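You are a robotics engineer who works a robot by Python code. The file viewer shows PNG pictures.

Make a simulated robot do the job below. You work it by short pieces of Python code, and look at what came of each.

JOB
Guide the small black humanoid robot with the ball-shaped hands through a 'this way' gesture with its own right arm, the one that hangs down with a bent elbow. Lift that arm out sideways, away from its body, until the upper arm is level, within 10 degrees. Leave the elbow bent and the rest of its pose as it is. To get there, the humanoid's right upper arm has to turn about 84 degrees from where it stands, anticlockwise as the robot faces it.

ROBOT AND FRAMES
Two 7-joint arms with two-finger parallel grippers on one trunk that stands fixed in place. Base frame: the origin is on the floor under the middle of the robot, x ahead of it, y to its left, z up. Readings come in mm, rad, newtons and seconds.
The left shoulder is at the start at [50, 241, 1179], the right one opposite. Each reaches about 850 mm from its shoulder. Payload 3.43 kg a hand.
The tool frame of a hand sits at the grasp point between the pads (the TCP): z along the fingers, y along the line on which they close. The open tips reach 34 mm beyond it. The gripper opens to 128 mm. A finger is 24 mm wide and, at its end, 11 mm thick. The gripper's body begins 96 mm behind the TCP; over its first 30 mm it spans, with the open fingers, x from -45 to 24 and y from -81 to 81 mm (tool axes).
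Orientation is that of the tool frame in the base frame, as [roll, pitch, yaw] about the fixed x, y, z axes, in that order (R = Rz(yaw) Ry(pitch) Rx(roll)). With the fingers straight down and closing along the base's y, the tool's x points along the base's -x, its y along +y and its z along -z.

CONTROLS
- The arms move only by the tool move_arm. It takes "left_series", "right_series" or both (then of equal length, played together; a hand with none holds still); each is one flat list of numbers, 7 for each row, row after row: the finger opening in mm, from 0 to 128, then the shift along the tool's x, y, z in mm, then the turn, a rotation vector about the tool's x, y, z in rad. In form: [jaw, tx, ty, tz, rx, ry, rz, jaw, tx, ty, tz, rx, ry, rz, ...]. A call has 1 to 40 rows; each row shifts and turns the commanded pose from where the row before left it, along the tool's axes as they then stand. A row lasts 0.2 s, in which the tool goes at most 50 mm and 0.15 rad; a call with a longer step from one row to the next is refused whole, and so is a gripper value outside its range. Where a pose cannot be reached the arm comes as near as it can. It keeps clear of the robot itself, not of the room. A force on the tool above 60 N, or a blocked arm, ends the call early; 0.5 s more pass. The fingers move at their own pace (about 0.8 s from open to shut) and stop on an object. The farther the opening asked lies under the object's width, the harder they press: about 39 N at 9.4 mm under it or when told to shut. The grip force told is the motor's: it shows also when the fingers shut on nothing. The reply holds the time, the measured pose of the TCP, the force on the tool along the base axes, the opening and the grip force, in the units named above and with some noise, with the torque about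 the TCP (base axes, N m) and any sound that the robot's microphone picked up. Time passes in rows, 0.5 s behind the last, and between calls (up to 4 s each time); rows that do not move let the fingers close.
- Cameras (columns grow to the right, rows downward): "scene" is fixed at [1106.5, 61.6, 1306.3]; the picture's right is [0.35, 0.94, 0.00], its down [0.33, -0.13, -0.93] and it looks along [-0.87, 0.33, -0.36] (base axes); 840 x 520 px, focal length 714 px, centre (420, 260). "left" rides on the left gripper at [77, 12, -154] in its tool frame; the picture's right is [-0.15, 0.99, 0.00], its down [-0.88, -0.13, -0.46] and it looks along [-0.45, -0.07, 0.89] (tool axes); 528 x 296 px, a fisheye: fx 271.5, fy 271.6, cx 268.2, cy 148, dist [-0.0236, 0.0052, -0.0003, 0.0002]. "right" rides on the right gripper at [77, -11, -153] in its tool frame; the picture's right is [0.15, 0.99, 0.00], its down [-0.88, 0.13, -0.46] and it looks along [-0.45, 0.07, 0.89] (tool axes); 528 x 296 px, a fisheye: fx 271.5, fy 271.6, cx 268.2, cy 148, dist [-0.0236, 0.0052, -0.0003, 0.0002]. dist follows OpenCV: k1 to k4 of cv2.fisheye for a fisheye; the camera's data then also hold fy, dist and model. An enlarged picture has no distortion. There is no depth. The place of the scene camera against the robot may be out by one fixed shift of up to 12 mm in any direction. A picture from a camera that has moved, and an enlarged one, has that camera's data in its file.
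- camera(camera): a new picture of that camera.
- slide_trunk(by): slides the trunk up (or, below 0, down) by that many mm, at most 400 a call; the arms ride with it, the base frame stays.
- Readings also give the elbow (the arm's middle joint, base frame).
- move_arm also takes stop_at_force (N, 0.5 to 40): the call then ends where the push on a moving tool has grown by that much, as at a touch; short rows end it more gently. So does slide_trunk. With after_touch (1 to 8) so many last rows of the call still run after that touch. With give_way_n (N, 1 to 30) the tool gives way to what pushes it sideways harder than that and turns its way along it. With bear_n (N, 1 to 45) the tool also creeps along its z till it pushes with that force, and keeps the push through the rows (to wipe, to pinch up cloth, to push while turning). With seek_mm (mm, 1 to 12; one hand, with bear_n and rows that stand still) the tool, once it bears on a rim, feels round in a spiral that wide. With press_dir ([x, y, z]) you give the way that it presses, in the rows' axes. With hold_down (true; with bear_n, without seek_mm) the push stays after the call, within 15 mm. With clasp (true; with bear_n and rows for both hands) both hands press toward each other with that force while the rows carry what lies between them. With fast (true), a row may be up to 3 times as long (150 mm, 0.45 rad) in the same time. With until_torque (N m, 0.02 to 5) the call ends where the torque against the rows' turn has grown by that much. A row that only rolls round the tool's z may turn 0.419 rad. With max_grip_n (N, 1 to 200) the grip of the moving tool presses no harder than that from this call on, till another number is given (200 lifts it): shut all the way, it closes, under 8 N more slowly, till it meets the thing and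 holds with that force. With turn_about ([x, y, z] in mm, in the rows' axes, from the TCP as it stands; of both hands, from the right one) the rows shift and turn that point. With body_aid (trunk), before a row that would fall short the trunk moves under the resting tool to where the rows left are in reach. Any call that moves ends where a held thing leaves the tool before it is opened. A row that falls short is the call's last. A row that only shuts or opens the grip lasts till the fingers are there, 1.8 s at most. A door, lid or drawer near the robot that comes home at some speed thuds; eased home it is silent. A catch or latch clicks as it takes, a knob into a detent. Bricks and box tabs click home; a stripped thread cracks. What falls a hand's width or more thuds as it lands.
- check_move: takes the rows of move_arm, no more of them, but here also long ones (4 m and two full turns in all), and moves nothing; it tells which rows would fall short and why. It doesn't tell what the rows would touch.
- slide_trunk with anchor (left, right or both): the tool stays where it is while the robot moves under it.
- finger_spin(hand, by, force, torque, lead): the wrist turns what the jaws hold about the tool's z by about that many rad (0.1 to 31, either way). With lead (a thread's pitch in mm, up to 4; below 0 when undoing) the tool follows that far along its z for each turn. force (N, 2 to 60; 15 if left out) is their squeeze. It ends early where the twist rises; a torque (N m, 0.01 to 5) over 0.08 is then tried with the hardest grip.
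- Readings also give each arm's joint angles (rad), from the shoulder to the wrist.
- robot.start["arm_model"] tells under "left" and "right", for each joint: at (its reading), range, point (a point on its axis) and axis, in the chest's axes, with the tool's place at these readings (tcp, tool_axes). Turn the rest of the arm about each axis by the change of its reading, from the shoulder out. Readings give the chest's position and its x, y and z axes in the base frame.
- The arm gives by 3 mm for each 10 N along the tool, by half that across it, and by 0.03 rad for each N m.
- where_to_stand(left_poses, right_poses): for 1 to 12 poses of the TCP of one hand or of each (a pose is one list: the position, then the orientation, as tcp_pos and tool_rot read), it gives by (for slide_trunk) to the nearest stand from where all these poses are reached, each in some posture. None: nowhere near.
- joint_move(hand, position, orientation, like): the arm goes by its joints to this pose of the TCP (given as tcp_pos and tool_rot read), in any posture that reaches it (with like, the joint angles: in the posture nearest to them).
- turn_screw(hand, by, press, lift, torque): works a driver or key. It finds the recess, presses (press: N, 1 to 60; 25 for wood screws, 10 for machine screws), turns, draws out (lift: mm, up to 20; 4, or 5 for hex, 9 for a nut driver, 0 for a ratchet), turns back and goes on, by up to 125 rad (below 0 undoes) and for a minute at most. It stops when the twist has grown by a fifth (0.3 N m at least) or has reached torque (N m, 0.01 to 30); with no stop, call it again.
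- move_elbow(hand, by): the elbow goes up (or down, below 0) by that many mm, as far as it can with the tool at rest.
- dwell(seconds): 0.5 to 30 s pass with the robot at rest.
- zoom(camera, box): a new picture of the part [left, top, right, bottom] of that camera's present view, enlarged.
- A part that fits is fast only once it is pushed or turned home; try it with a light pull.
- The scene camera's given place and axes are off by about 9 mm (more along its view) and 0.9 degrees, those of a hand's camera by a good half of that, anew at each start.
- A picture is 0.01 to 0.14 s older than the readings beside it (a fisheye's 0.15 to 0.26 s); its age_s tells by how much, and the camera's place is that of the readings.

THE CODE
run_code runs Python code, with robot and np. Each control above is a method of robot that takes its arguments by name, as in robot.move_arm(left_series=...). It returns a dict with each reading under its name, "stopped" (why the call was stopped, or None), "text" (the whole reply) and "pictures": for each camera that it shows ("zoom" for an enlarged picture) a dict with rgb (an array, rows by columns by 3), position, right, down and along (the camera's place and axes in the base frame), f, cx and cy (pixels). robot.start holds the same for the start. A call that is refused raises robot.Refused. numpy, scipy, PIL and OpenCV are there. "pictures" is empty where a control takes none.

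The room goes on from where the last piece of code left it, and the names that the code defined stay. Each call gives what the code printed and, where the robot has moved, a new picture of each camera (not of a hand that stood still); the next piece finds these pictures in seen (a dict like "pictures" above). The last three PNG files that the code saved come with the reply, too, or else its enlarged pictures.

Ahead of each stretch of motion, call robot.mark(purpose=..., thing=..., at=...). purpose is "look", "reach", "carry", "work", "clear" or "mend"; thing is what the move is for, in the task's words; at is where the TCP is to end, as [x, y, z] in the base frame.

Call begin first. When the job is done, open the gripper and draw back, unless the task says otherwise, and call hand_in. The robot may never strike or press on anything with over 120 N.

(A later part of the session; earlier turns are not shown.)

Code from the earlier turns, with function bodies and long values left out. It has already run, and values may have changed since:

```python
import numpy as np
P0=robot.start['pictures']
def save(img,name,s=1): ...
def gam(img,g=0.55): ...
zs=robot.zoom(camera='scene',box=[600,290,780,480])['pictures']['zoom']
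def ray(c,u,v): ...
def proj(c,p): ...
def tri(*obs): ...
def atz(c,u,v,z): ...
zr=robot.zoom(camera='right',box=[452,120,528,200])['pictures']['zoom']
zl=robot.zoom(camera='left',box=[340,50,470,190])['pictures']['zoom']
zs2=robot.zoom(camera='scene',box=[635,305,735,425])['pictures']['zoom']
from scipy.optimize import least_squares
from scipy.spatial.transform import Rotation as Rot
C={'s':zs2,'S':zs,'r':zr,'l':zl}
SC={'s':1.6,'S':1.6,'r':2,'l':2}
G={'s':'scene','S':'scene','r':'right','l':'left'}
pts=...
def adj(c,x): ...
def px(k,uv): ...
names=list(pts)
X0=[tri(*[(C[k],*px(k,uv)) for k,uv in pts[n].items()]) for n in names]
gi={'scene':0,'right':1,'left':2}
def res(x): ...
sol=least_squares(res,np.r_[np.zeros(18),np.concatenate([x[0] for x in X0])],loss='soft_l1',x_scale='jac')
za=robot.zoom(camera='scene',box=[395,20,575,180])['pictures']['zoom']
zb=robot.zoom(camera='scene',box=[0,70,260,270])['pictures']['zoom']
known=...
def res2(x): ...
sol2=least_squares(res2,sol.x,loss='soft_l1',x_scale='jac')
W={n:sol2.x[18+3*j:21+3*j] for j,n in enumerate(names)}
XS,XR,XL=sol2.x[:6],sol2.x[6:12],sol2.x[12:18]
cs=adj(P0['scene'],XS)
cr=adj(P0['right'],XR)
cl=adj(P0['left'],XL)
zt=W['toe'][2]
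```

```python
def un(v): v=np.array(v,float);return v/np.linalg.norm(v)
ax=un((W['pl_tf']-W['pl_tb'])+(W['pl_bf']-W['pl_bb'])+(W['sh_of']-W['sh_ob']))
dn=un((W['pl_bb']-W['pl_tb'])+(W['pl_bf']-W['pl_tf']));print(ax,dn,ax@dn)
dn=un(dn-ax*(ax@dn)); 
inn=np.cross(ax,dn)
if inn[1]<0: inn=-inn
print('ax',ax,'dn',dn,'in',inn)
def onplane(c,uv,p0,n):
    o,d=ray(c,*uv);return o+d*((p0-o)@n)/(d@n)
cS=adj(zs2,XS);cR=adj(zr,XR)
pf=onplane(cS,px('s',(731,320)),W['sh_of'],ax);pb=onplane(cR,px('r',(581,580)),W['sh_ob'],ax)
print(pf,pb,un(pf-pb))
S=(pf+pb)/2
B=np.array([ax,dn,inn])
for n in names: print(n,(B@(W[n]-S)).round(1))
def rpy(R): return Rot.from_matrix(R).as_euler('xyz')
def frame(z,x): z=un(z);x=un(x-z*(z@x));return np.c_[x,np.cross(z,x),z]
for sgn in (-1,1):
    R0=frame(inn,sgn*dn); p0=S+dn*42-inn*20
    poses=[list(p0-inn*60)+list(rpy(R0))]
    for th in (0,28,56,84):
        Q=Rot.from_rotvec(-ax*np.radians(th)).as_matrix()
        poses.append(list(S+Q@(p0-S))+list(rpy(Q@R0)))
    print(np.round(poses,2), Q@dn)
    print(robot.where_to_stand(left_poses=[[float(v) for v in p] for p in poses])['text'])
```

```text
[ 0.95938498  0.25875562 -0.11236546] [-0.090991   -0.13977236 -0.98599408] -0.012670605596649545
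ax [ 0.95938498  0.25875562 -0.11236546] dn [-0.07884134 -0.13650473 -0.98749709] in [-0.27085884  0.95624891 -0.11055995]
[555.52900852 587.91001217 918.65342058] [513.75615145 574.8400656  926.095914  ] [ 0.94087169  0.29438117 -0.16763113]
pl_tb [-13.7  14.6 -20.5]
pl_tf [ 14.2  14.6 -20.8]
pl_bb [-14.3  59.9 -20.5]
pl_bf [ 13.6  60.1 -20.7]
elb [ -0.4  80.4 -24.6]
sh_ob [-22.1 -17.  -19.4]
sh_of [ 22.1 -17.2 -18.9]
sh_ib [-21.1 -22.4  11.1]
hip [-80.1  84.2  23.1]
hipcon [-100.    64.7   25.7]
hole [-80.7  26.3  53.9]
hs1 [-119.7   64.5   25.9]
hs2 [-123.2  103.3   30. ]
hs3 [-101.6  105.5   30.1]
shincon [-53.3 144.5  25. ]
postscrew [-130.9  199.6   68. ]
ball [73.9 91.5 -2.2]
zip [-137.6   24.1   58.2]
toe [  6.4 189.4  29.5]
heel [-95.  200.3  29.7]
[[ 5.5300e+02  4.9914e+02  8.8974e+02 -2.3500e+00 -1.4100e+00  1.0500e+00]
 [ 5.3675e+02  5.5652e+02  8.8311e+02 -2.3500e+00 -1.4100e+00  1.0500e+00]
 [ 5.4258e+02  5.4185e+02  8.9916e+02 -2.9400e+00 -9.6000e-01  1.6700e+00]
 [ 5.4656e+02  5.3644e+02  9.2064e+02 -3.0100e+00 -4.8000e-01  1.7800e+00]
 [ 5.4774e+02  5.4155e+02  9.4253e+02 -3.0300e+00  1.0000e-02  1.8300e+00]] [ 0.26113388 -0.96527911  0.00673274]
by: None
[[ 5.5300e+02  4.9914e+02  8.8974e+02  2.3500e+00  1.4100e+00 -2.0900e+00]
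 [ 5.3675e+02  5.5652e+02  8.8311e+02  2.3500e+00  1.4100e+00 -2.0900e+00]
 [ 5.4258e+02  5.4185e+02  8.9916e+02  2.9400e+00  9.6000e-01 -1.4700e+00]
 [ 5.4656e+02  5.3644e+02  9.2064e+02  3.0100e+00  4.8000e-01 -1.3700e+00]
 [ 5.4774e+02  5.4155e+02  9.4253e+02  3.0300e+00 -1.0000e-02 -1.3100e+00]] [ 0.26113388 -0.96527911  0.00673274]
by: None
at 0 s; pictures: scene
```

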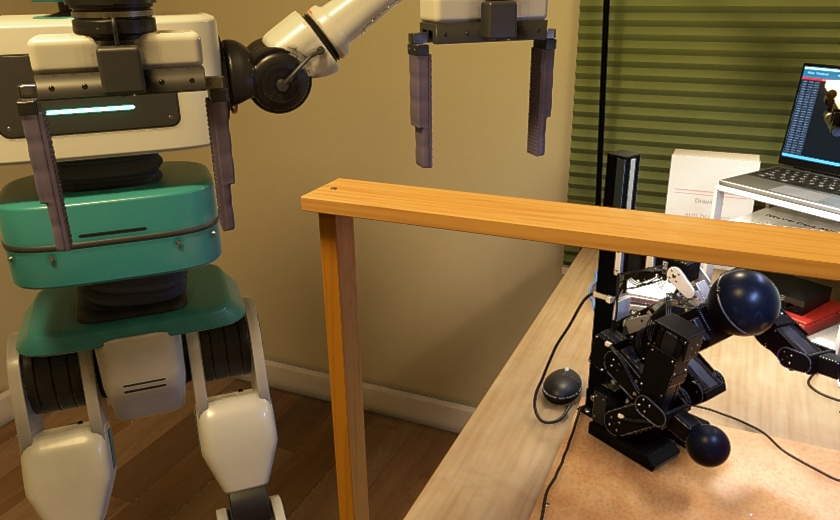

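```python
AM=robot.start['arm_model']['left']
q0=np.array(AM['at']);RG=np.array(AM['range']);PT=np.array(AM['point']);AXS=np.array([un(v) for v in AM['axis']])
TCP0=np.array(AM['tcp']);TA=np.array(AM['tool_axes']).T
def fk(q,cz=1178.3):
    R=np.eye(3);t=np.zeros(3);ps=[]
    for i in range(7):
        ps.append(R@PT[i]+t)
        Q=Rot.from_rotvec(AXS[i]*(q[i]-q0[i])).as_matrix()
        t=R@(PT[i]-Q@PT[i])+t;R=R@Q
    o=np.array([-0.7,-0.5,cz])
    return R@TCP0+t+o,R@TA,np.array(ps)+o
print(fk(q0)[0])
print(np.linalg.norm(PT[3]-PT[1]),np.linalg.norm(PT[5]-PT[3]),np.linalg.norm(TCP0-PT[5]))
for e in (0.035,0.2,0.4,0.6,0.8,1.0):
    q=q0.copy();q[3]=e;ps=fk(q)[2];print(e,np.linalg.norm(ps[5]-ps[1]).round(1))
def path(phi,sgn=-1,L=42,back=20):
    Qp=Rot.from_rotvec(-ax*np.radians(phi)).as_matrix()
    R0=Qp@frame(inn,sgn*dn); p0=S+dn*L-inn*5-R0[:,2]*(back-5)
    out=[(p0-R0[:,2]*60,R0)]
    for th in (0,21,42,63,84):
        Q=Rot.from_rotvec(-ax*np.radians(th)).as_matrix()
        out.append((S+Q@(p0-S),Q@R0))
    return out
for phi in (-20,-10,0,10,20,30):
    pp=path(phi);print('phi',phi,[ (p-R[:,2]*236).round(0) for p,R in pp])
    for cz in (1178,1100,1050,1000,950):
        print('  ',cz,[int(np.linalg.norm(p-R[:,2]*236-np.array([49.3,240.6,cz]))) for p,R in pp])
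for p,R in path(0):
    print(robot.where_to_stand(left_poses=[[float(v) for v in list(p)+list(rpy(R))]])['text'])
```

```text
[ 381.4  409.  1145.6]
310.671965262397 300.7060524831517 236.00016949146456
0.035 610.7
0.2 611.0
0.4 605.9
0.6 594.7
0.8 577.5
1.0 554.6
phi -20 [array([603., 277., 809.]), array([590., 334., 823.]), array([605., 318., 920.]), array([ 612.,  337., 1017.]), array([ 607.,  389., 1102.]), array([ 594.,  467., 1163.])]
   1178 [666, 653, 617, 592, 582, 589]
   1100 [627, 614, 589, 576, 577, 592]
   1050 [605, 593, 576, 571, 579, 600]
   1000 [587, 576, 567, 570, 586, 611]
   950 [573, 563, 562, 574, 597, 626]
phi -10 [array([611., 271., 862.]), array([596., 329., 866.]), array([608., 328., 962.]), array([ 609.,  362., 1053.]), array([ 601.,  424., 1127.]), array([ 584.,  508., 1174.])]
   1178 [645, 635, 604, 586, 583, 597]
   1100 [611, 601, 581, 574, 582, 602]
   1050 [593, 583, 571, 572, 586, 610]
   1000 [579, 569, 566, 575, 595, 622]
   950 [569, 560, 565, 582, 607, 638]
phi 0 [array([617., 273., 916.]), array([601., 331., 909.]), array([ 608.,  346., 1002.]), array([ 605.,  392., 1085.]), array([ 593.,  463., 1146.]), array([ 573.,  550., 1177.])]
   1178 [626, 620, 594, 583, 588, 608]
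   1100 [597, 590, 576, 575, 588, 613]
   1050 [584, 576, 570, 576, 594, 621]
   1000 [574, 566, 568, 581, 605, 633]
   950 [569, 560, 570, 591, 618, 649]
phi 10 [array([620., 285., 969.]), array([603., 340., 952.]), array([ 606.,  369., 1039.]), array([ 599.,  426., 1111.]), array([ 583.,  504., 1157.]), array([ 561.,  592., 1173.])]
   1178 [609, 606, 587, 583, 595, 620]
   1100 [587, 581, 574, 579, 597, 625]
   1050 [578, 571, 571, 582, 604, 632]
   1000 [573, 564, 572, 590, 615, 644]
   950 [572, 562, 577, 601, 630, 659]
phi 20 [array([ 620.,  306., 1019.]), array([603., 357., 992.]), array([ 601.,  399., 1071.]), array([ 590.,  465., 1130.]), array([ 572.,  546., 1162.]), array([ 549.,  632., 1161.])]
   1178 [596, 595, 584, 587, 605, 635]
   1100 [580, 576, 574, 586, 608, 637]
   1050 [575, 569, 574, 591, 615, 644]
   1000 [574, 566, 578, 600, 626, 655]
   950 [578, 567, 586, 612, 641, 669]
phi 30 [array([ 618.,  335., 1065.]), array([ 601.,  380., 1029.]), array([ 595.,  433., 1098.]), array([ 581.,  506., 1143.]), array([ 560.,  588., 1158.]), array([ 537.,  670., 1143.])]
   1178 [587, 588, 584, 595, 618, 650]
   1100 [577, 573, 578, 595, 620, 650]
   1050 [576, 569, 580, 601, 627, 656]
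   1000 [579, 570, 586, 610, 638, 664]
   950 [587, 575, 597, 624, 652, 677]
by: -200.0
by: -200.0
by: -100.0
by: -100.0
by: None
by: None
at 0 s; pictures: scene
```

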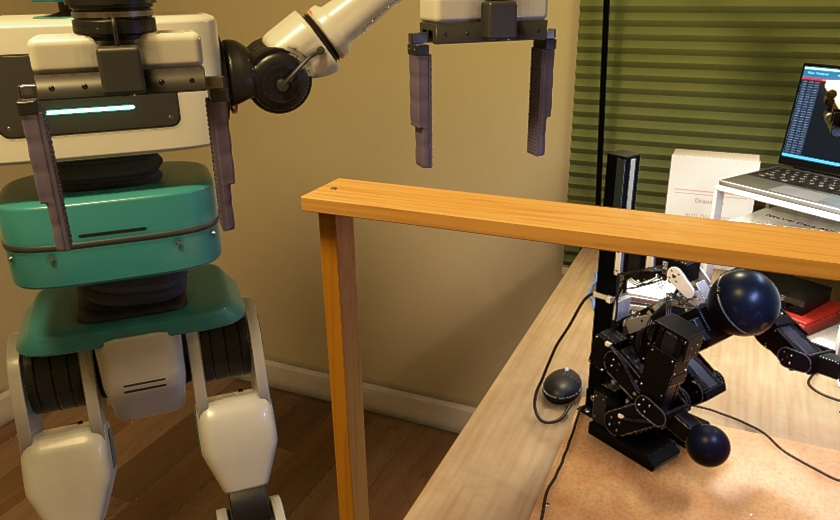

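```python
def Rm(r): return Rot.from_euler('xyz',r).as_matrix()
def rows_to(p,R,targets):
    rows=[]
    for jaw,p1,R1 in targets:
        rows+=[float(jaw)]+[float(v) for v in R.T@(p1-p)]+[float(v) for v in Rot.from_matrix(R.T@R1).as_rotvec()]
        p,R=p1,R1
    return rows
pL=np.array(robot.start['left_tcp_pos']);RL=Rm(robot.start['left_tool_rot'])
for sgn in (-1,1):
  for phi in (0,-15):
    pp=path(phi,sgn)[::-1]
    r=robot.check_move(left_series=rows_to(pL,RL,[(80,p,R) for p,R in pp]))
    print(sgn,phi,r['text'])
print(r.keys())
print('box',atz(cr,785/2.5,490/2.5,760),atz(cr,850/2.5,450/2.5,731),atz(cl,575/2.5,470/2.5,731),atz(cl,668/2.5,520/2.5,731),atz(cl,535/2.5,525/2.5,760),atz(cl,625/2.5,580/2.5,760))
```

```text
-1 0 left hand would fall short: row 1, 2, 3, 4, 5, 6 (row 1: joint 1, 2, 5 at its end (1 is at the shoulder); short by 23.0 mm and 0.105 rad; the last pose is in reach with the trunk moved by -50.0 mm; with body_aid the robot looks for a place from which the rows are in reach)
-1 -15 left hand would fall short: row 1, 2, 3, 4, 5, 6 (row 1: joint 1, 2 at its end (1 is at the shoulder); short by 20.0 mm and 0.087 rad; the last pose is in reach with the trunk moved by -100.0 mm; with body_aid the robot looks for a place from which the rows are in reach)
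1 0 left hand would fall short: row 1, 2, 3, 4, 5, 6 (row 1: joint 1, 2, 5 at its end (1 is at the shoulder); short by 22.0 mm and 0.14 rad; the last pose is in reach with the trunk moved by -50.0 mm; with body_aid the robot looks for a place from which the rows are in reach)
1 -15 left hand would fall short: row 1, 2, 3, 4, 5, 6 (row 1: joint 1, 2 at its end (1 is at the shoulder); short by 15.0 mm and 0.087 rad; the last pose is in reach with the trunk moved by -100.0 mm; with body_aid the robot looks for a place from which the rows are in reach)
dict_keys(['stopped', 'text', 'left hand would fall short', 'pictures'])
box [737.4 205.6 760. ] [700.9 269.8 731. ] [698.7 259.9 731. ] [778.5 345.6 731. ] [744.1 208.9 760. ] [835.8 288.7 760. ]
at 0 s; pictures: scene
```

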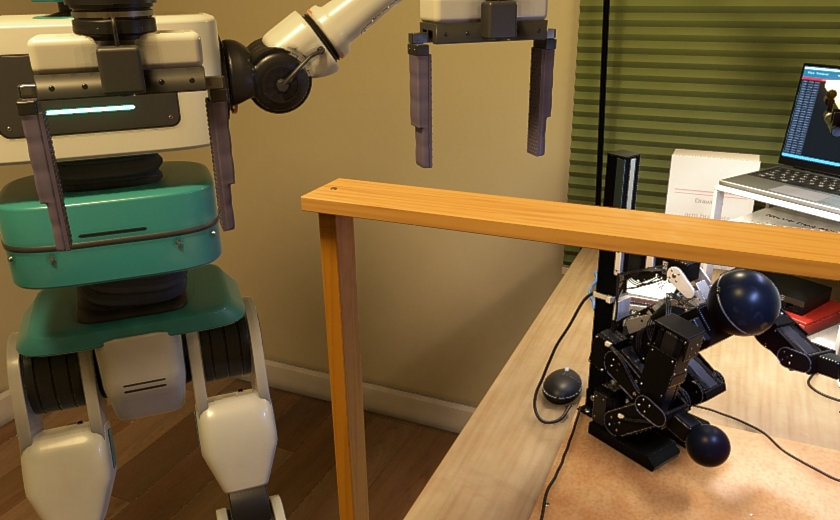

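```python
def ik(p,R,qi,cz,qref=None,w=0.5):
    qref=qi if qref is None else qref
    def f(q):
        pp,RR,_=fk(q,cz)
        return np.r_[(pp-p),300*Rot.from_matrix(RR@R.T).as_rotvec(),w*(q-qref)]
    s=least_squares(f,np.clip(qi,RG[:,0]+.031,RG[:,1]-.031),bounds=(RG[:,0]+.03,RG[:,1]-.03))
    return s.x,np.linalg.norm(s.fun[:6])
rng=np.random.default_rng(0)
for sgn in (-1,1):
    pp=path(-12,sgn)
    sols=[]
    for i in range(25):
        qi=rng.uniform(RG[:,0],RG[:,1])
        q,e=ik(*pp[1],qi,1080,w=0.05)
        if e<0.5: sols.append(q)
    print('sgn',sgn)
    for q in sorted(sols,key=lambda q:q[2]):
        qq=q;es=[]
        for p,R in pp[2:]:
            qq,e=ik(p,R,qq,1080);es.append(round(e,1))
        print(q.round(2),fk(q,1080)[2][3].round(0),'->',qq.round(2),fk(qq,1080)[2][3].round(0),max(es))
```

```text
sgn -1
[ 1.07  0.41 -1.18  0.58  2.75  1.97  1.72] [309. 348. 948.] -> [1.51 0.36 0.44 0.47 2.45 1.98 1.18] [ 337.  357. 1081.] 0.0
[ 1.05  0.4  -1.08  0.58 -0.49 -1.95 -1.45] [307. 346. 942.] -> [ 1.51  0.36  0.43  0.46 -0.69 -1.98 -1.96] [ 337.  357. 1081.] 0.0
[ 1.    0.37 -0.86  0.58 -0.7  -1.92 -1.5 ] [304. 338. 931.] -> [ 1.51  0.36  0.43  0.46 -0.69 -1.98 -1.96] [ 337.  357. 1081.] 0.0
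[ 0.91  0.24 -0.3   0.58 -1.27 -1.79 -1.59] [300. 309. 909.] -> [ 1.51  0.36  0.43  0.46 -0.69 -1.98 -1.96] [ 337.  357. 1081.] 0.0
[ 0.91  0.24 -0.29  0.58  1.87  1.79  1.55] [300. 308. 909.] -> [1.51 0.36 0.44 0.47 2.45 1.98 1.18] [ 337.  357. 1081.] 0.0
[ 0.91  0.24 -0.28  0.58  1.86  1.78  1.55] [300. 308. 909.] -> [1.51 0.36 0.44 0.47 2.45 1.98 1.18] [ 337.  357. 1081.] 0.0
[ 0.9   0.16 -0.01  0.58 -1.55 -1.7  -1.6 ] [301. 289. 904.] -> [ 1.54  0.31  0.64  0.46 -0.92 -1.94 -2.  ] [ 341.  348. 1086.] 0.0
[0.9  0.13 0.1  0.58 1.48 1.67 1.54] [302. 281. 904.] -> [1.55 0.3  0.74 0.47 2.12 1.92 1.12] [ 342.  344. 1090.] 0.0
[ 0.96 -0.03  0.68  0.58 -2.24 -1.51 -1.54] [313. 244. 915.] -> [ 1.67  0.23  1.28  0.46 -1.6  -1.79 -2.05] [ 345.  329. 1115.] 0.0
[ 1.05 -0.1   1.09  0.58 -2.65 -1.43 -1.45] [323. 226. 934.] -> [ 1.77  0.22  1.67  0.46 -2.02 -1.69 -2.03] [ 343.  327. 1136.] 0.0
[ 1.09 -0.12  1.26  0.58  0.32  1.41  1.74] [328. 222. 943.] -> [1.81 0.22 1.85 0.46 0.95 1.66 1.14] [ 340.  328. 1145.] 0.0
[ 1.27 -0.12  1.88  0.58  2.83 -1.41 -1.22] [344. 222. 982.] -> [ 2.4   0.15  2.54  1.41  2.83 -0.84 -1.69] [ 268.  299. 1293.] 165.2
[ 1.28 -0.12  1.9   0.58 -0.33  1.41  1.93] [344. 222. 984.] -> [1.94 0.32 2.51 0.46 0.25 1.56 1.27] [ 326.  348. 1171.] 0.0
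[ 1.38 -0.05  2.35  0.58 -0.78  1.48  2.04] [ 352.  238. 1008.] -> [1.95 0.32 2.54 0.46 0.22 1.56 1.28] [ 326.  349. 1172.] 0.0
[ 1.41 -0.02  2.48  0.58  2.23 -1.51 -1.08] [ 353.  245. 1014.] -> [ 2.4   0.15  2.54  1.41  2.83 -0.84 -1.69] [ 268.  299. 1293.] 165.2
[ 1.42 -0.01  2.54  0.58  2.17 -1.53 -1.07] [ 353.  248. 1017.] -> [ 2.4   0.15  2.54  1.41  2.83 -0.84 -1.69] [ 268.  299. 1293.] 165.2
sgn 1
[ 1.42  0.32 -2.54  0.58 -2.18  1.87 -1.07] [ 341.  327. 1019.] -> [ 1.82  0.66 -1.91  0.47 -1.52  1.79 -1.57] [ 299.  416. 1138.] 0.0
[ 1.41  0.33 -2.5   0.58  0.93 -1.87  2.07] [ 341.  328. 1017.] -> [ 1.81  0.66 -1.87  0.46  1.59 -1.79  1.57] [ 299.  416. 1136.] 0.0
[ 1.4   0.34 -2.42  0.58 -2.3   1.89 -1.09] [ 339.  333. 1014.] -> [ 1.79  0.67 -1.78  0.47 -1.63  1.81 -1.57] [ 299.  417. 1132.] 0.0
[ 1.36  0.37 -2.26  0.58  0.69 -1.92  2.02] [ 335.  339. 1007.] -> [ 1.75  0.67 -1.61  0.46  1.36 -1.85  1.57] [ 300.  418. 1125.] 0.0
[ 1.27  0.42 -1.88  0.58 -2.83  1.97 -1.22] [325. 350. 988.] -> [ 1.69  0.67 -1.39  0.47 -1.97  1.89 -1.59] [ 302.  418. 1115.] 0.0
[ 0.98  0.35 -0.77  0.58  2.35  1.91 -1.52] [303. 335. 927.] -> [ 1.51  0.36  0.44  0.47  2.45  1.98 -1.96] [ 338.  356. 1081.] 0.0
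[ 0.92  0.28 -0.44  0.58 -1.12 -1.83  1.57] [300. 317. 913.] -> [ 1.51  0.36  0.43  0.46 -0.69 -1.98  1.18] [ 337.  357. 1081.] 0.0
[ 0.91  0.24 -0.3   0.58 -1.26 -1.79  1.55] [300. 309. 909.] -> [ 1.51  0.36  0.43  0.46 -0.69 -1.98  1.18] [ 337.  357. 1081.] 0.0
[ 0.9   0.17 -0.06  0.58  1.64  1.72 -1.6 ] [300. 293. 905.] -> [ 1.53  0.32  0.59  0.47  2.28  1.95 -1.99] [ 340.  350. 1085.] 0.0
[ 0.9   0.12  0.14  0.58 -1.7  -1.66  1.54] [302. 279. 904.] -> [ 1.56  0.29  0.77  0.46 -1.06 -1.91  1.12] [ 343.  343. 1091.] 0.0
[ 0.95 -0.01  0.62  0.58 -2.18 -1.52  1.59] [311. 248. 913.] -> [ 1.65  0.23  1.21  0.46 -1.54 -1.81  1.09] [ 345.  330. 1111.] 0.0
[ 0.97 -0.04  0.71  0.58  0.87  1.5  -1.53] [313. 243. 916.] -> [ 1.67  0.22  1.3   0.47  1.51  1.78 -2.05] [ 345.  328. 1116.] 0.0
[ 1.03 -0.09  1.01  0.58  0.57  1.44 -1.47] [321. 229. 930.] -> [ 1.75  0.22  1.59  0.47  1.21  1.71 -2.04] [ 343.  326. 1132.] 0.0
[ 1.21 -0.13  1.65  0.58 -0.08  1.4  -1.28] [338. 219. 968.] -> [ 1.9   0.27  2.25  0.47  0.52  1.59 -1.93] [ 332.  338. 1163.] 0.0
[ 1.27 -0.12  1.88  0.58  2.83 -1.41  1.92] [344. 222. 982.] -> [ 2.4   0.15  2.54  1.41  2.83 -0.84  1.45] [ 268.  299. 1293.] 165.2
[ 1.27 -0.12  1.89  0.58  2.83 -1.41  1.92] [344. 222. 982.] -> [ 2.4   0.15  2.54  1.41  2.83 -0.84  1.45] [ 268.  299. 1293.] 165.2
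[ 1.37 -0.06  2.3   0.58 -0.73  1.47 -1.11] [ 351.  236. 1006.] -> [ 1.95  0.32  2.54  0.47  0.22  1.56 -1.86] [ 326.  349. 1172.] 0.0
at 0 s; pictures: none, as the robot has not moved
```

```python
zc=robot.zoom(camera='scene',box=[280,160,420,260])['pictures']['zoom'];save(zc['rgb'],'a.png',1.5)
zd=robot.zoom(camera='scene',box=[700,210,840,300])['pictures']['zoom'];save(zd['rgb'],'b.png',1.5)
ze=robot.zoom(camera='right',box=[305,100,395,235])['pictures']['zoom'];save(gam(ze['rgb'],.7),'c.png',2)
```

```text
at 0 s; pictures: a.png, b.png, c.png
```

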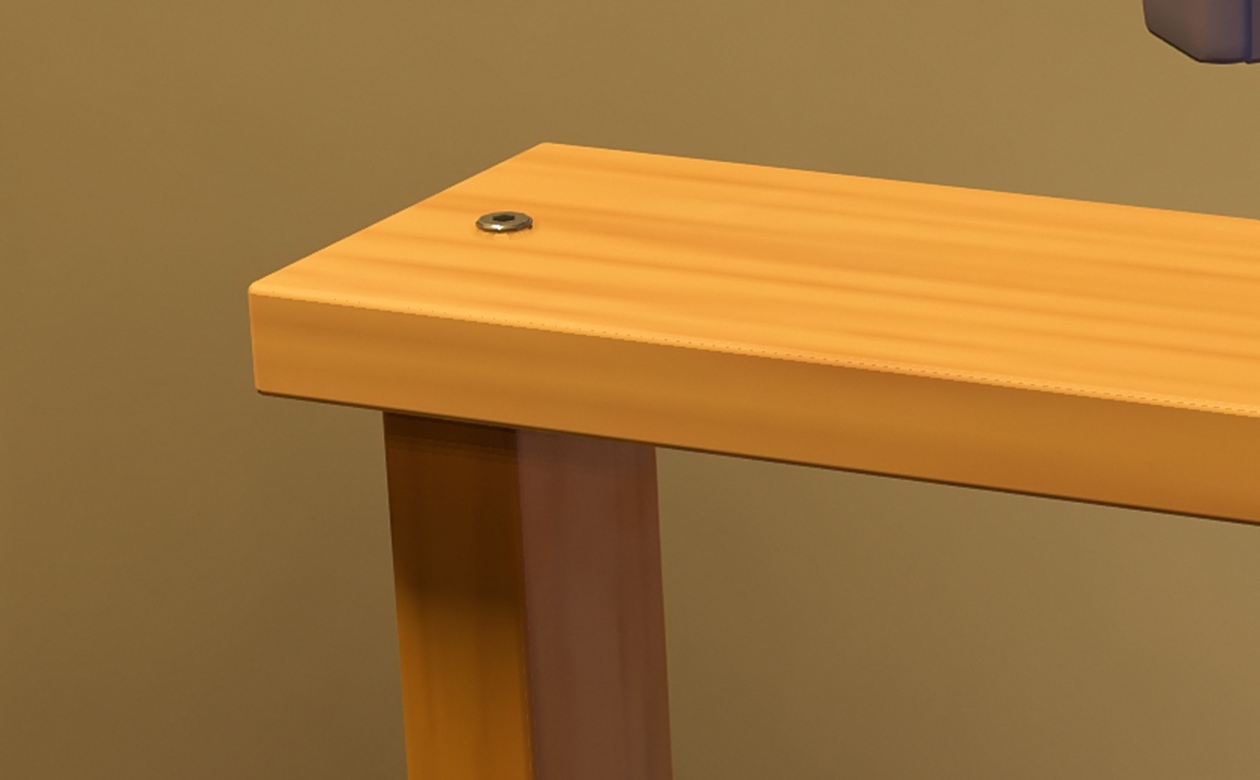

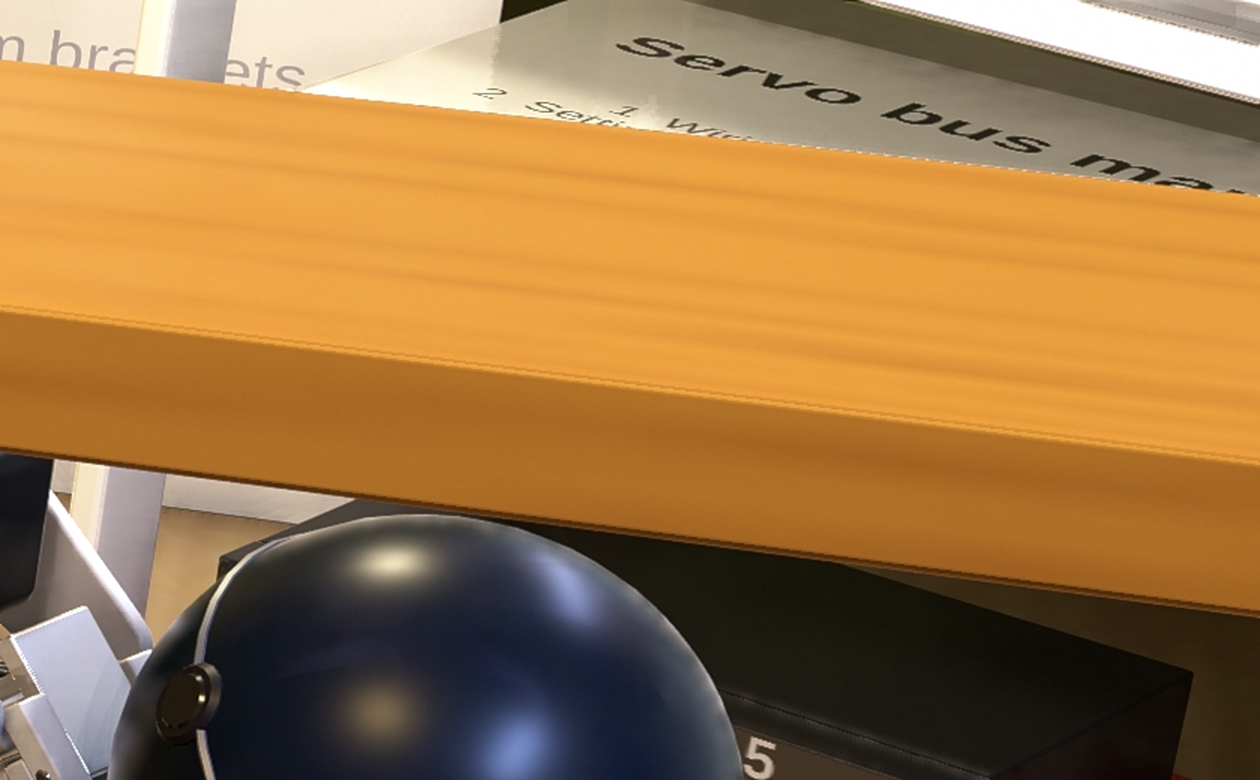

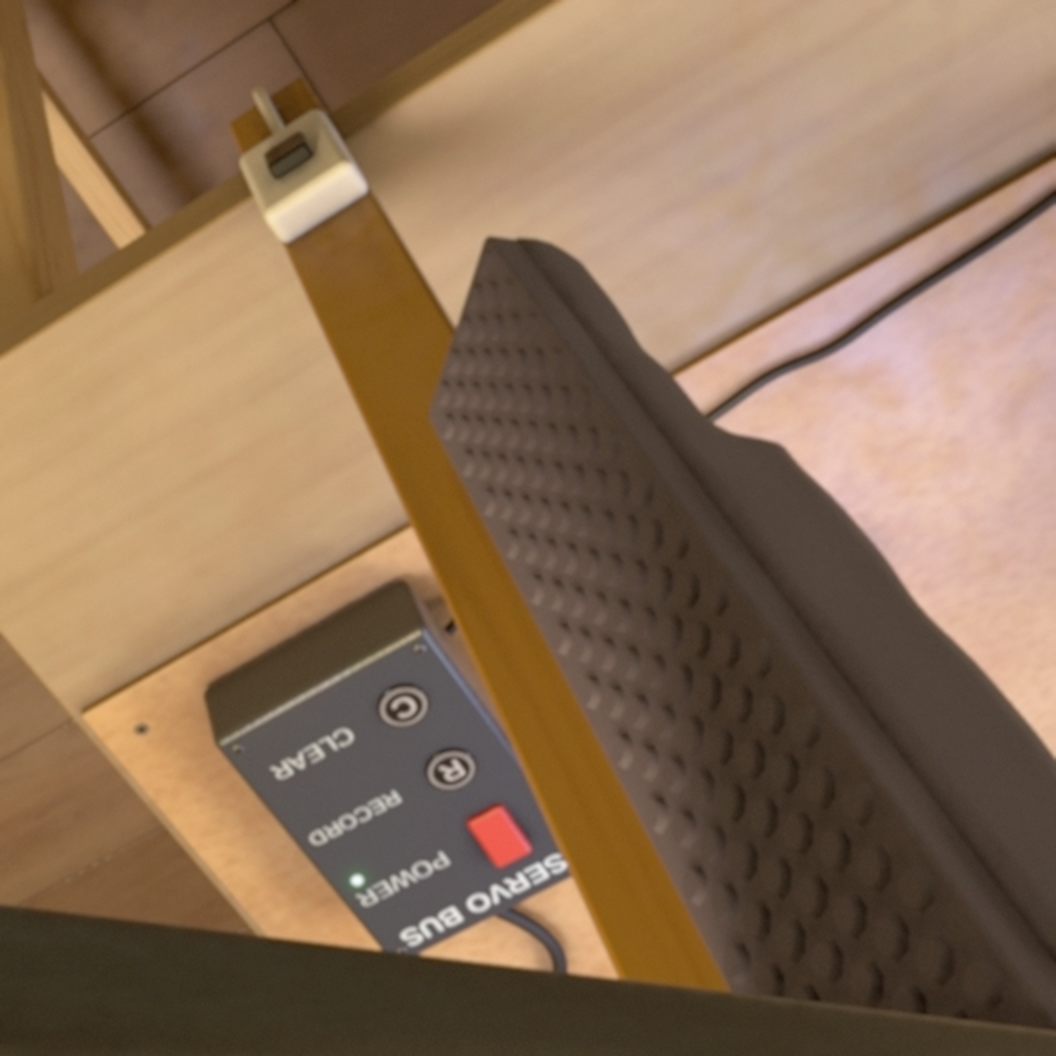

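```python
cc=adj(zc,XS);cd=adj(zd,XS);ce=adj(ze,XR)
def hint(o1,d1,o2,d2):
    t=np.linalg.solve(np.c_[d1[:2],-d2[:2]],(o2-o1)[:2]);return o1+d1*t[0],o2+d2*t[1]
for uv in((232,124),(410,525),(620,978)):
    print(hint(*ray(cc,384/1.5,412/1.5),*ray(ce,uv[0]/2,uv[1]/2)))
print('edge at post',atz(ce,250/2,197/2,731),atz(ce,345/2,140/2,731))
for zt_ in (1140,1148,1156):
    A_=atz(cc,545/1.5,143/1.5,zt_);B_=atz(cc,249/1.5,290/1.5,zt_);A2=atz(cd,1259/1.5,195/1.5,zt_);B2=atz(cd,1259/1.5,462/1.5,zt_)
    print(zt_,'screw',atz(cc,504/1.5,222/1.5,zt_),A_,B_,A2,B2,un(A2-A_),un(B2-B_),np.linalg.norm(A_-B_), onplane(cc,(257/1.5,392/1.5),B_,np.array([.7,-.7,0])))
print('stand top',tri((cs,623,153),(cl,1202/2.5,205/2.5)))
print('head',tri((cs,745,302),(cl,1080/2.5,405/2.5)))
```

```text
(array([ 558.15243799,  180.5585689 , 1130.13913991]), array([558.15243799, 180.5585689 , 673.65858943]))
(array([ 560.06152154,  180.14909927, 1130.75216309]), array([560.06152154, 180.14909927, 929.52895892]))
(array([ 559.41058311,  180.28871575, 1130.54314115]), array([ 559.41058311,  180.28871575, 1065.07945332]))
edge at post [562.3 178.1 731. ] [539.4 202.8 731. ]
1140 screw [ 527.4  201.7 1140. ] [ 497.   214.3 1140. ] [ 542.1  170.6 1140. ] [ 772.3  491.6 1140. ] [ 813.3  443.6 1140. ] [0.70454297 0.70966133 0.        ] [0.70476409 0.70944173 0.        ] 62.79888534042625 [ 542.15679152  170.65679152 1128.87925815]
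1148 screw [ 555.3  195.  1148. ] [ 526.4  207.  1148. ] [ 569.3  165.5 1148. ] [ 788.2  470.7 1148. ] [ 827.3  425.2 1148. ] [0.70454556 0.70965876 0.        ] [0.70478102 0.70942492 0.        ] 59.688022249024115 [ 569.2863966   165.4863966  1137.40225765]
1156 screw [ 583.2  188.3 1156. ] [ 555.8  199.7 1156. ] [ 596.5  160.3 1156. ] [ 804.2  449.9 1156. ] [ 841.3  406.7 1156. ] [0.70454946 0.70965489 0.        ] [0.70479976 0.7094063  0.        ] 56.64671217290552 [ 596.49999427  160.29999427 1145.95164415]
stand top (array([ 367.6,  612.1, 1099. ]), [1.3, 1.3])
head (array([545.7, 660.7, 960.7]), [0.5, 0.5])
at 0 s; pictures: none, as the robot has not moved
```

```python
def segd(P,a,b):
    a=np.array(a,float);b=np.array(b,float);t=np.clip((P-a)@(b-a)/((b-a)@(b-a)),0,1);return np.linalg.norm(P-a-t[:,None]*(b-a),axis=1)
rd=np.array([.7046,.7096,0])
def obst(cz):
    dz=cz-1178.3
    return {'stand':((368,612,731),(368,612,1085),25),'head':((546,661,961),(546,661,962),45),
    'torso':((420,625,850),(510,650,915),62),'neck':((380,615,960),(480,640,965),40),'leg':((420,590,760),(520,600,770),35),
    'harm':(S,S+dn*80,28),'hfore':(S+dn*80,W['ball'],25),
    'rail1':(np.array([534,202,1143.]),np.array([534,202,1143.])+rd*700,7),'rail2':(np.array([569,169,1143.]),np.array([569,169,1143.])+rd*700,7),
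    'rail3':(np.array([551,186,1143.]),np.array([551,186,1143.])+rd*700,7),
    'post':((559,196,670),(559,196,1140),17),'box':((730,240,745),(790,300,745),50),
    'rhand':((437,48,1100+dz),(437,48,1360+dz),90),'rfore':((335,-232,1308+dz),(437,49,1359+dz),55)}
def spheres(q,cz,jaw=128):
    p,R,ps=fk(q,cz);out=[]
    for t in np.linspace(0.3,1,5): out.append((*(ps[1]+(ps[3]-ps[1])*t),60))
    for t in np.linspace(0,1,8): out.append((*(ps[3]+(ps[5]-ps[3])*t),52))
    loc=[(0,0,-190,45),(77,12,-154,30),(40,0,-160,35)]+[(-10,y,z,38) for y in(-45,0,45) for z in(-125,-155)]+[(0,s*(jaw/2+8),z,14) for s in(-1,1) for z in(22,0,-30,-60,-90)]
    for l in loc: out.append((*(p+R@np.array(l[:3])),l[3]))
    return np.array(out)
def clear(q,cz,jaw=128,skip=()):
    sp=spheres(q,cz,jaw);best=(1e9,'')
    for n,(a_,b_,r_) in obst(cz).items():
        if n in skip: continue
        d=(segd(sp[:,:3],a_,b_)-sp[:,3]-r_).min()
        if d<best[0]: best=(round(d),n)
    m=sp[:,0]+sp[:,1]>700
    if m.any():
        d=(sp[m,2]-sp[m,3]-731).min()
        if d<best[0]: best=(round(d),'table')
    return best
def jpath(qa,qb,cz,n=21):
    pa,pb=fk(qa,cz)[0],fk(qb,cz)[0];ps=[];cl_=[]
    for t in np.linspace(0,1,n):
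        q=qa+(qb-qa)*t;ps.append(fk(q,cz)[0]);cl_.append(clear(q,cz))
    ps=np.array(ps)
    return min(cl_),round(segd(ps,pa,pb).max()),round(min(pa[2],pb[2])-ps[:,2].min()),round(np.linalg.norm(np.diff(ps,axis=0),axis=1).sum())
def ikq3(p,R,qi,cz,q3):
    def f(x):
        q=np.insert(x,2,q3);pp,RR,_=fk(q,cz)
        return np.r_[(pp-p),300*Rot.from_matrix(RR@R.T).as_rotvec()]
    idx=[0,1,3,4,5,6]
    s=least_squares(f,np.clip(qi[idx],RG[idx,0]+.061,RG[idx,1]-.061),bounds=(RG[idx,0]+.06,RG[idx,1]-.06))
    return np.insert(s.x,2,q3),np.linalg.norm(s.fun)
def toolR(alpha,sgn=-1): return Rot.from_rotvec(-ax*np.radians(alpha-6.4)).as_matrix()@frame(inn,sgn*dn)
print(clear(q0,1178.3),clear(q0,1078))
import time;t0=time.time()
for cz,p,al in ((1178.3,(480,470,1030),25),(1178.3,(430,470,1050),50),(1178.3,(400,430,1100),80),(1078,(510,480,920),10),(1078,(450,460,950),40)):
  for sgn in (-1,1):
    R=toolR(al,sgn)
    for q3 in (-2.2,-1.5,-0.8,0,0.8):
        for s6 in (-1,1):
            q5=(-q3-1.5) if s6<0 else (-q3+1.6); q5=(q5+np.pi)%(2*np.pi)-np.pi
            q,e=ikq3(np.array(p,float),R,np.array([1.3,.3,q3,1,q5,1.7*s6,1.5*s6*-sgn]),cz,q3)
            if e<1:
                r=jpath(q0,q,cz,13)
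                if r[1]<330: print(cz,p,al,sgn,q.round(2),r)
print(time.time()-t0)
```

```text
(98, 'stand') (93, 'stand')
1178.3 (400, 430, 1100) 80 -1 [ 2.42  1.1  -2.2   1.65  1.87 -1.89 -0.88] ((12, 'stand'), 102, 74, 346)
1178.3 (400, 430, 1100) 80 -1 [ 2.42  1.1  -2.2   1.65 -1.27  1.89  2.26] ((26, 'rail1'), 292, 18, 1017)
1178.3 (400, 430, 1100) 80 1 [ 2.42  1.1  -2.2   1.65  1.87 -1.89  2.26] ((53, 'stand'), 102, 74, 346)
1178.3 (400, 430, 1100) 80 1 [ 2.42  1.1  -2.2   1.65 -1.27  1.89 -0.88] ((13, 'rail1'), 292, 18, 1017)
1078 (510, 480, 920) 10 -1 [ 0.8   0.04  0.    1.12 -1.47 -1.88 -2.  ] ((-71, 'neck'), 294, 100, 755)
1078 (510, 480, 920) 10 -1 [0.8  0.04 0.   1.12 1.67 1.88 1.14] ((-57, 'stand'), 323, 0, 847)
1078 (510, 480, 920) 10 1 [ 0.8   0.04  0.    1.12 -1.47 -1.88  1.14] ((-81, 'torso'), 294, 100, 755)
1078 (510, 480, 920) 10 1 [ 0.8   0.04  0.    1.12  1.67  1.88 -2.  ] ((-57, 'stand'), 323, 0, 847)
4.061879396438599
at 0 s; pictures: none, as the robot has not moved
```

```python
out=[]
for x in (400,440,480):
 for y in (380,420,460):
  for z in (1060,1100,1140):
   for al in (55,70,85):
    R=toolR(al,-1);p=np.array([x,y,z],float)
    for q3 in (-2.45,-2.1):
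        q,e=ikq3(p,R,np.array([2.3,1.0,q3,1.5,1.7,-1.8,-1.0]),1178.3,q3)
        if e<1:
            r=jpath(q0,q,1178.3,11)
            out.append((r[0][0],x,y,z,al,q.round(2),r))
out.sort(key=lambda o:-o[0])
for o in out[:45]: print(o[1:])
```

```text
(400, 380, 1100, 70, array([ 2.54,  0.82, -2.45,  1.73,  2.  , -1.76, -0.75]), ((30, 'stand'), 107, 91, 408))
(400, 380, 1140, 70, array([ 2.6 ,  0.78, -2.45,  1.66,  2.06, -1.83, -0.8 ]), ((30, 'stand'), 122, 115, 419))
(400, 380, 1100, 55, array([ 2.46,  0.67, -2.45,  1.75,  1.92, -1.85, -0.67]), ((29, 'stand'), 131, 112, 452))
(400, 380, 1100, 85, array([ 2.6 ,  0.98, -2.45,  1.71,  2.08, -1.7 , -0.83]), ((29, 'stand'), 103, 73, 366))
(400, 380, 1140, 55, array([ 2.53,  0.65, -2.45,  1.69,  1.97, -1.91, -0.74]), ((29, 'stand'), 147, 135, 460))
(400, 380, 1140, 85, array([ 2.66,  0.93, -2.45,  1.63,  2.14, -1.77, -0.86]), ((29, 'stand'), 103, 96, 377))
(400, 380, 1060, 55, array([ 2.38,  0.69, -2.45,  1.79,  1.87, -1.78, -0.61]), ((28, 'stand'), 120, 91, 451))
(400, 380, 1060, 70, array([ 2.46,  0.85, -2.45,  1.78,  1.94, -1.7 , -0.7 ]), ((28, 'stand'), 101, 69, 405))
(400, 380, 1060, 85, array([ 2.53,  1.02, -2.45,  1.77,  2.02, -1.63, -0.8 ]), ((27, 'stand'), 101, 51, 360))
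(400, 380, 1100, 85, array([ 2.36,  1.09, -2.1 ,  1.71,  1.96, -1.85, -0.75]), ((26, 'stand'), 110, 62, 325))
(400, 380, 1140, 85, array([ 2.43,  1.04, -2.1 ,  1.63,  2.01, -1.92, -0.78]), ((26, 'stand'), 104, 86, 335))
(400, 380, 1060, 70, array([ 2.23,  0.98, -2.1 ,  1.78,  1.8 , -1.88, -0.64]), ((24, 'stand'), 112, 60, 357))
(400, 380, 1060, 85, array([ 2.28,  1.12, -2.1 ,  1.77,  1.9 , -1.78, -0.74]), ((23, 'stand'), 108, 43, 322))
(400, 420, 1100, 55, array([ 2.46,  0.78, -2.45,  1.73,  1.82, -1.88, -0.75]), ((23, 'stand'), 135, 117, 444))
(400, 420, 1140, 55, array([ 2.54,  0.75, -2.45,  1.67,  1.86, -1.94, -0.81]), ((23, 'stand'), 152, 140, 454))
(400, 420, 1060, 55, array([ 2.38,  0.81, -2.45,  1.77,  1.77, -1.82, -0.69]), ((22, 'stand'), 122, 95, 441))
(400, 420, 1100, 70, array([ 2.54,  0.92, -2.45,  1.69,  1.91, -1.81, -0.84]), ((22, 'stand'), 109, 95, 402))
(400, 420, 1140, 70, array([ 2.6 ,  0.87, -2.45,  1.62,  1.96, -1.88, -0.89]), ((22, 'stand'), 128, 120, 415))
(400, 420, 1060, 70, array([ 2.47,  0.95, -2.45,  1.75,  1.86, -1.74, -0.79]), ((19, 'stand'), 94, 73, 397))
(440, 380, 1140, 85, array([ 2.56,  0.82, -2.45,  1.46,  2.17, -1.74, -0.95]), ((18, 'stand'), 120, 113, 420))
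(440, 380, 1100, 85, array([ 2.5 ,  0.86, -2.45,  1.54,  2.12, -1.66, -0.91]), ((17, 'stand'), 113, 88, 407))
(440, 380, 1100, 55, array([ 2.38,  0.59, -2.45,  1.56,  1.92, -1.83, -0.76]), ((16, 'stand'), 150, 129, 494))
(440, 380, 1100, 70, array([ 2.45,  0.72, -2.45,  1.55,  2.02, -1.74, -0.84]), ((16, 'stand'), 124, 107, 451))
(400, 420, 1140, 85, array([ 2.66,  1.  , -2.45,  1.57,  2.07, -1.83, -0.96]), ((15, 'stand'), 111, 102, 376))
(440, 380, 1060, 70, array([ 2.38,  0.75, -2.45,  1.6 ,  1.97, -1.66, -0.79]), ((15, 'stand'), 114, 84, 446))
(440, 380, 1060, 85, array([ 2.44,  0.9 , -2.45,  1.59,  2.07, -1.58, -0.88]), ((15, 'stand'), 109, 65, 401))
(440, 380, 1140, 55, array([ 2.45,  0.56, -2.45,  1.5 ,  1.96, -1.89, -0.83]), ((15, 'stand'), 168, 154, 503))
(440, 380, 1140, 70, array([ 2.51,  0.68, -2.45,  1.48,  2.07, -1.81, -0.89]), ((15, 'stand'), 143, 132, 462))
(400, 420, 1060, 70, array([ 2.23,  1.06, -2.1 ,  1.75,  1.73, -1.91, -0.75]), ((14, 'stand'), 106, 62, 353))
(400, 420, 1100, 85, array([ 2.6 ,  1.05, -2.45,  1.65,  2.01, -1.76, -0.92]), ((14, 'stand'), 98, 76, 363))
(400, 420, 1100, 85, array([ 2.36,  1.15, -2.1 ,  1.65,  1.89, -1.9 , -0.87]), ((14, 'stand'), 106, 64, 324))
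(440, 380, 1060, 55, array([ 2.31,  0.61, -2.45,  1.6 ,  1.88, -1.76, -0.7 ]), ((13, 'stand'), 138, 107, 492))
(400, 420, 1060, 85, array([ 2.53,  1.1 , -2.45,  1.7 ,  1.95, -1.69, -0.9 ]), ((12, 'stand'), 97, 55, 356))
(400, 420, 1060, 85, array([ 2.28,  1.19, -2.1 ,  1.7 ,  1.84, -1.82, -0.85]), ((12, 'stand'), 106, 45, 320))
(400, 460, 1100, 55, array([ 2.47,  0.88, -2.45,  1.7 ,  1.72, -1.91, -0.84]), ((12, 'stand'), 139, 120, 441))
(440, 380, 1060, 70, array([ 2.17,  0.87, -2.1 ,  1.6 ,  1.8 , -1.85, -0.72]), ((11, 'stand'), 126, 74, 397))
(440, 380, 1100, 70, array([ 2.25,  0.85, -2.1 ,  1.55,  1.84, -1.92, -0.76]), ((11, 'stand'), 129, 96, 402))
(440, 380, 1140, 85, array([ 2.35,  0.93, -2.1 ,  1.46,  2.  , -1.89, -0.86]), ((10, 'stand'), 110, 101, 376))
(400, 460, 1060, 55, array([ 2.39,  0.91, -2.45,  1.74,  1.67, -1.85, -0.79]), ((9, 'stand'), 124, 98, 436))
(440, 380, 1100, 85, array([ 2.29,  0.97, -2.1 ,  1.54,  1.96, -1.82, -0.83]), ((9, 'stand'), 117, 76, 364))
(440, 420, 1100, 55, array([ 2.38,  0.68, -2.45,  1.55,  1.83, -1.85, -0.84]), ((9, 'stand'), 156, 134, 489))
(440, 420, 1140, 70, array([ 2.51,  0.76, -2.45,  1.44,  1.98, -1.84, -0.97]), ((9, 'stand'), 146, 138, 460))
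(440, 420, 1060, 55, array([ 2.31,  0.7 , -2.45,  1.59,  1.79, -1.79, -0.78]), ((8, 'stand'), 142, 111, 485))
(440, 420, 1100, 70, array([ 2.45,  0.8 , -2.45,  1.51,  1.94, -1.77, -0.92]), ((8, 'stand'), 130, 112, 447))
(440, 420, 1140, 55, array([ 2.45,  0.65, -2.45,  1.49,  1.86, -1.91, -0.9 ]), ((8, 'stand'), 170, 159, 500))
at 0 s; pictures: none, as the robot has not moved
```

```python
qb=np.array([2.28,1.12,-2.1,1.77,1.9,-1.78,-0.74])
for t in np.linspace(0,1,11):
    q=q0+(qb-q0)*t;p,R,ps=fk(q);print(round(t,1),p.round(0),R[:,2].round(2),R[:,1].round(2),ps[3].round(0),ps[5].round(0),clear(q,1178.3),clear(q,1178.3,70))
out=[]
for x in (340,380,420):
 for y in (300,340,380):
  for z in (1020,1060,1100):
   for al in (55,70,85):
    R=toolR(al,-1);p=np.array([x,y,z],float)
    for q3 in (-2.45,-2.1):
        q,e=ikq3(p,R,np.array([2.3,1.0,q3,1.5,1.7,-1.8,-1.0]),1178.3,q3)
        if e<1:
            r=jpath(q0,q,1178.3,11)
            if r[2]<50: out.append((r[0][0],x,y,z,al,q.round(2),r))
out.sort(key=lambda o:-o[0])
for o in out[:25]: print(o[1:])
```

```text
0.0 [ 381.  409. 1146.] [ 0. -0. -1.] [-0.  1. -0.] [  93.  490. 1358.] [ 381.  409. 1382.] (98, 'stand') (126, 'stand')
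0.1 [ 355.  454. 1136.] [ 0.03 -0.07 -1.  ] [-0.02  1.   -0.07] [  53.  511. 1332.] [ 348.  470. 1371.] (53, 'stand') (81, 'stand')
0.2 [ 335.  478. 1113.] [ 0.05 -0.16 -0.99] [ 0.01  0.99 -0.16] [  27.  527. 1296.] [ 324.  515. 1345.] (34, 'stand') (61, 'stand')
0.3 [ 326.  481. 1083.] [ 0.05 -0.26 -0.97] [ 0.09  0.96 -0.25] [  19.  540. 1257.] [ 315.  541. 1310.] (27, 'stand') (53, 'stand')
0.4 [ 329.  467. 1054.] [ 0.03 -0.34 -0.94] [ 0.22  0.92 -0.33] [  26.  547. 1221.] [ 322.  547. 1276.] (23, 'stand') (36, 'stand')
0.5 [ 340.  442. 1032.] [-0.01 -0.39 -0.92] [ 0.38  0.85 -0.37] [  47.  551. 1194.] [ 342.  535. 1249.] (35, 'stand') (35, 'stand')
0.6 [ 355.  413. 1020.] [-0.06 -0.4  -0.91] [ 0.55  0.75 -0.36] [  76.  550. 1180.] [ 369.  507. 1236.] (65, 'stand') (65, 'stand')
0.7 [ 370.  386. 1017.] [-0.11 -0.36 -0.93] [ 0.71  0.63 -0.32] [ 109.  545. 1181.] [ 395.  470. 1236.] (72, 'stand') (72, 'stand')
0.8 [ 383.  369. 1023.] [-0.14 -0.26 -0.96] [ 0.83  0.49 -0.26] [ 140.  537. 1198.] [ 416.  430. 1249.] (96, 'stand') (96, 'stand')
0.9 [ 393.  366. 1037.] [-0.15 -0.11 -0.98] [ 0.91  0.36 -0.18] [ 161.  526. 1229.] [ 428.  393. 1269.] (129, 'stand') (129, 'stand')
1.0 [ 399.  379. 1061.] [-0.13  0.06 -0.99] [ 0.96  0.25 -0.11] [ 170.  512. 1269.] [ 431.  364. 1294.] (130, 'rail1') (130, 'rail1')
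(340, 300, 1100, 85, array([ 2.72,  0.93, -2.45,  2.01,  2.22, -1.61, -0.55]), ((58, 'stand'), 82, 46, 349))
(340, 300, 1100, 85, array([ 2.46,  1.06, -2.1 ,  2.01,  2.11, -1.77, -0.44]), ((57, 'stand'), 86, 41, 303))
(340, 300, 1060, 85, array([ 2.63,  0.97, -2.45,  2.07,  2.13, -1.54, -0.51]), ((56, 'stand'), 84, 26, 350))
(340, 300, 1060, 85, array([ 2.36,  1.09, -2.1 ,  2.07,  2.03, -1.71, -0.42]), ((55, 'stand'), 90, 24, 305))
(340, 300, 1020, 85, array([ 2.53,  1.01, -2.45,  2.12,  2.03, -1.47, -0.47]), ((52, 'stand'), 86, 13, 357))
(340, 300, 1020, 85, array([ 2.25,  1.12, -2.1 ,  2.12,  1.93, -1.64, -0.4 ]), ((52, 'stand'), 94, 11, 313))
(340, 340, 1060, 70, array([ 2.57,  0.88, -2.45,  2.05,  2.02, -1.69, -0.5 ]), ((52, 'stand'), 84, 47, 373))
(340, 340, 1060, 70, array([ 2.31,  1.02, -2.1 ,  2.05,  1.91, -1.88, -0.41]), ((52, 'stand'), 96, 42, 322))
(340, 340, 1100, 85, array([ 2.46,  1.16, -2.1 ,  1.98,  2.04, -1.85, -0.54]), ((52, 'stand'), 94, 44, 290))
(340, 340, 1060, 85, array([ 2.37,  1.2 , -2.1 ,  2.04,  1.96, -1.78, -0.52]), ((50, 'stand'), 96, 27, 290))
(340, 340, 1020, 70, array([ 2.2 ,  1.04, -2.1 ,  2.08,  1.83, -1.81, -0.38]), ((49, 'stand'), 96, 29, 328))
(340, 340, 1060, 85, array([ 2.65,  1.11, -2.45,  2.04,  2.04, -1.65, -0.59]), ((49, 'stand'), 91, 31, 326))
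(340, 340, 1020, 70, array([ 2.47,  0.91, -2.45,  2.08,  1.93, -1.62, -0.45]), ((48, 'stand'), 82, 33, 380))
(340, 300, 1020, 70, array([ 2.47,  0.76, -2.45,  2.09,  2.03, -1.52, -0.38]), ((46, 'rhand'), 80, 26, 413))
(340, 300, 1020, 70, array([ 2.2 ,  0.91, -2.1 ,  2.09,  1.9 , -1.75, -0.28]), ((46, 'rhand'), 95, 25, 346))
(340, 300, 1060, 70, array([ 2.57,  0.74, -2.45,  2.05,  2.12, -1.59, -0.44]), ((46, 'rhand'), 82, 39, 402))
(340, 300, 1060, 70, array([ 2.3 ,  0.89, -2.1 ,  2.05,  1.99, -1.81, -0.32]), ((46, 'rhand'), 93, 39, 339))
(340, 340, 1020, 85, array([ 2.55,  1.14, -2.45,  2.09,  1.95, -1.58, -0.56]), ((46, 'stand'), 92, 18, 330))
(340, 340, 1020, 85, array([ 2.26,  1.23, -2.1 ,  2.09,  1.88, -1.71, -0.51]), ((46, 'stand'), 98, 14, 298))
(340, 380, 1060, 70, array([ 2.31,  1.13, -2.1 ,  2.02,  1.83, -1.94, -0.53]), ((46, 'stand'), 92, 45, 311))
(380, 300, 1060, 85, array([ 2.56,  0.87, -2.45,  1.92,  2.15, -1.5 , -0.6 ]), ((46, 'stand'), 90, 36, 374))
(340, 380, 1100, 85, array([ 2.47,  1.25, -2.1 ,  1.94,  1.97, -1.93, -0.65]), ((45, 'stand'), 95, 45, 282))
(380, 300, 1060, 85, array([ 2.3 ,  1.  , -2.1 ,  1.92,  2.01, -1.68, -0.5 ]), ((45, 'stand'), 95, 32, 327))
(340, 380, 1060, 85, array([ 2.66,  1.22, -2.45,  2.  ,  1.96, -1.75, -0.68]), ((43, 'stand'), 92, 34, 312))
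(340, 380, 1060, 85, array([ 2.38,  1.3 , -2.1 ,  2.  ,  1.9 , -1.86, -0.64]), ((43, 'stand'), 97, 28, 282))
at 0 s; pictures: none, as the robot has not moved
```

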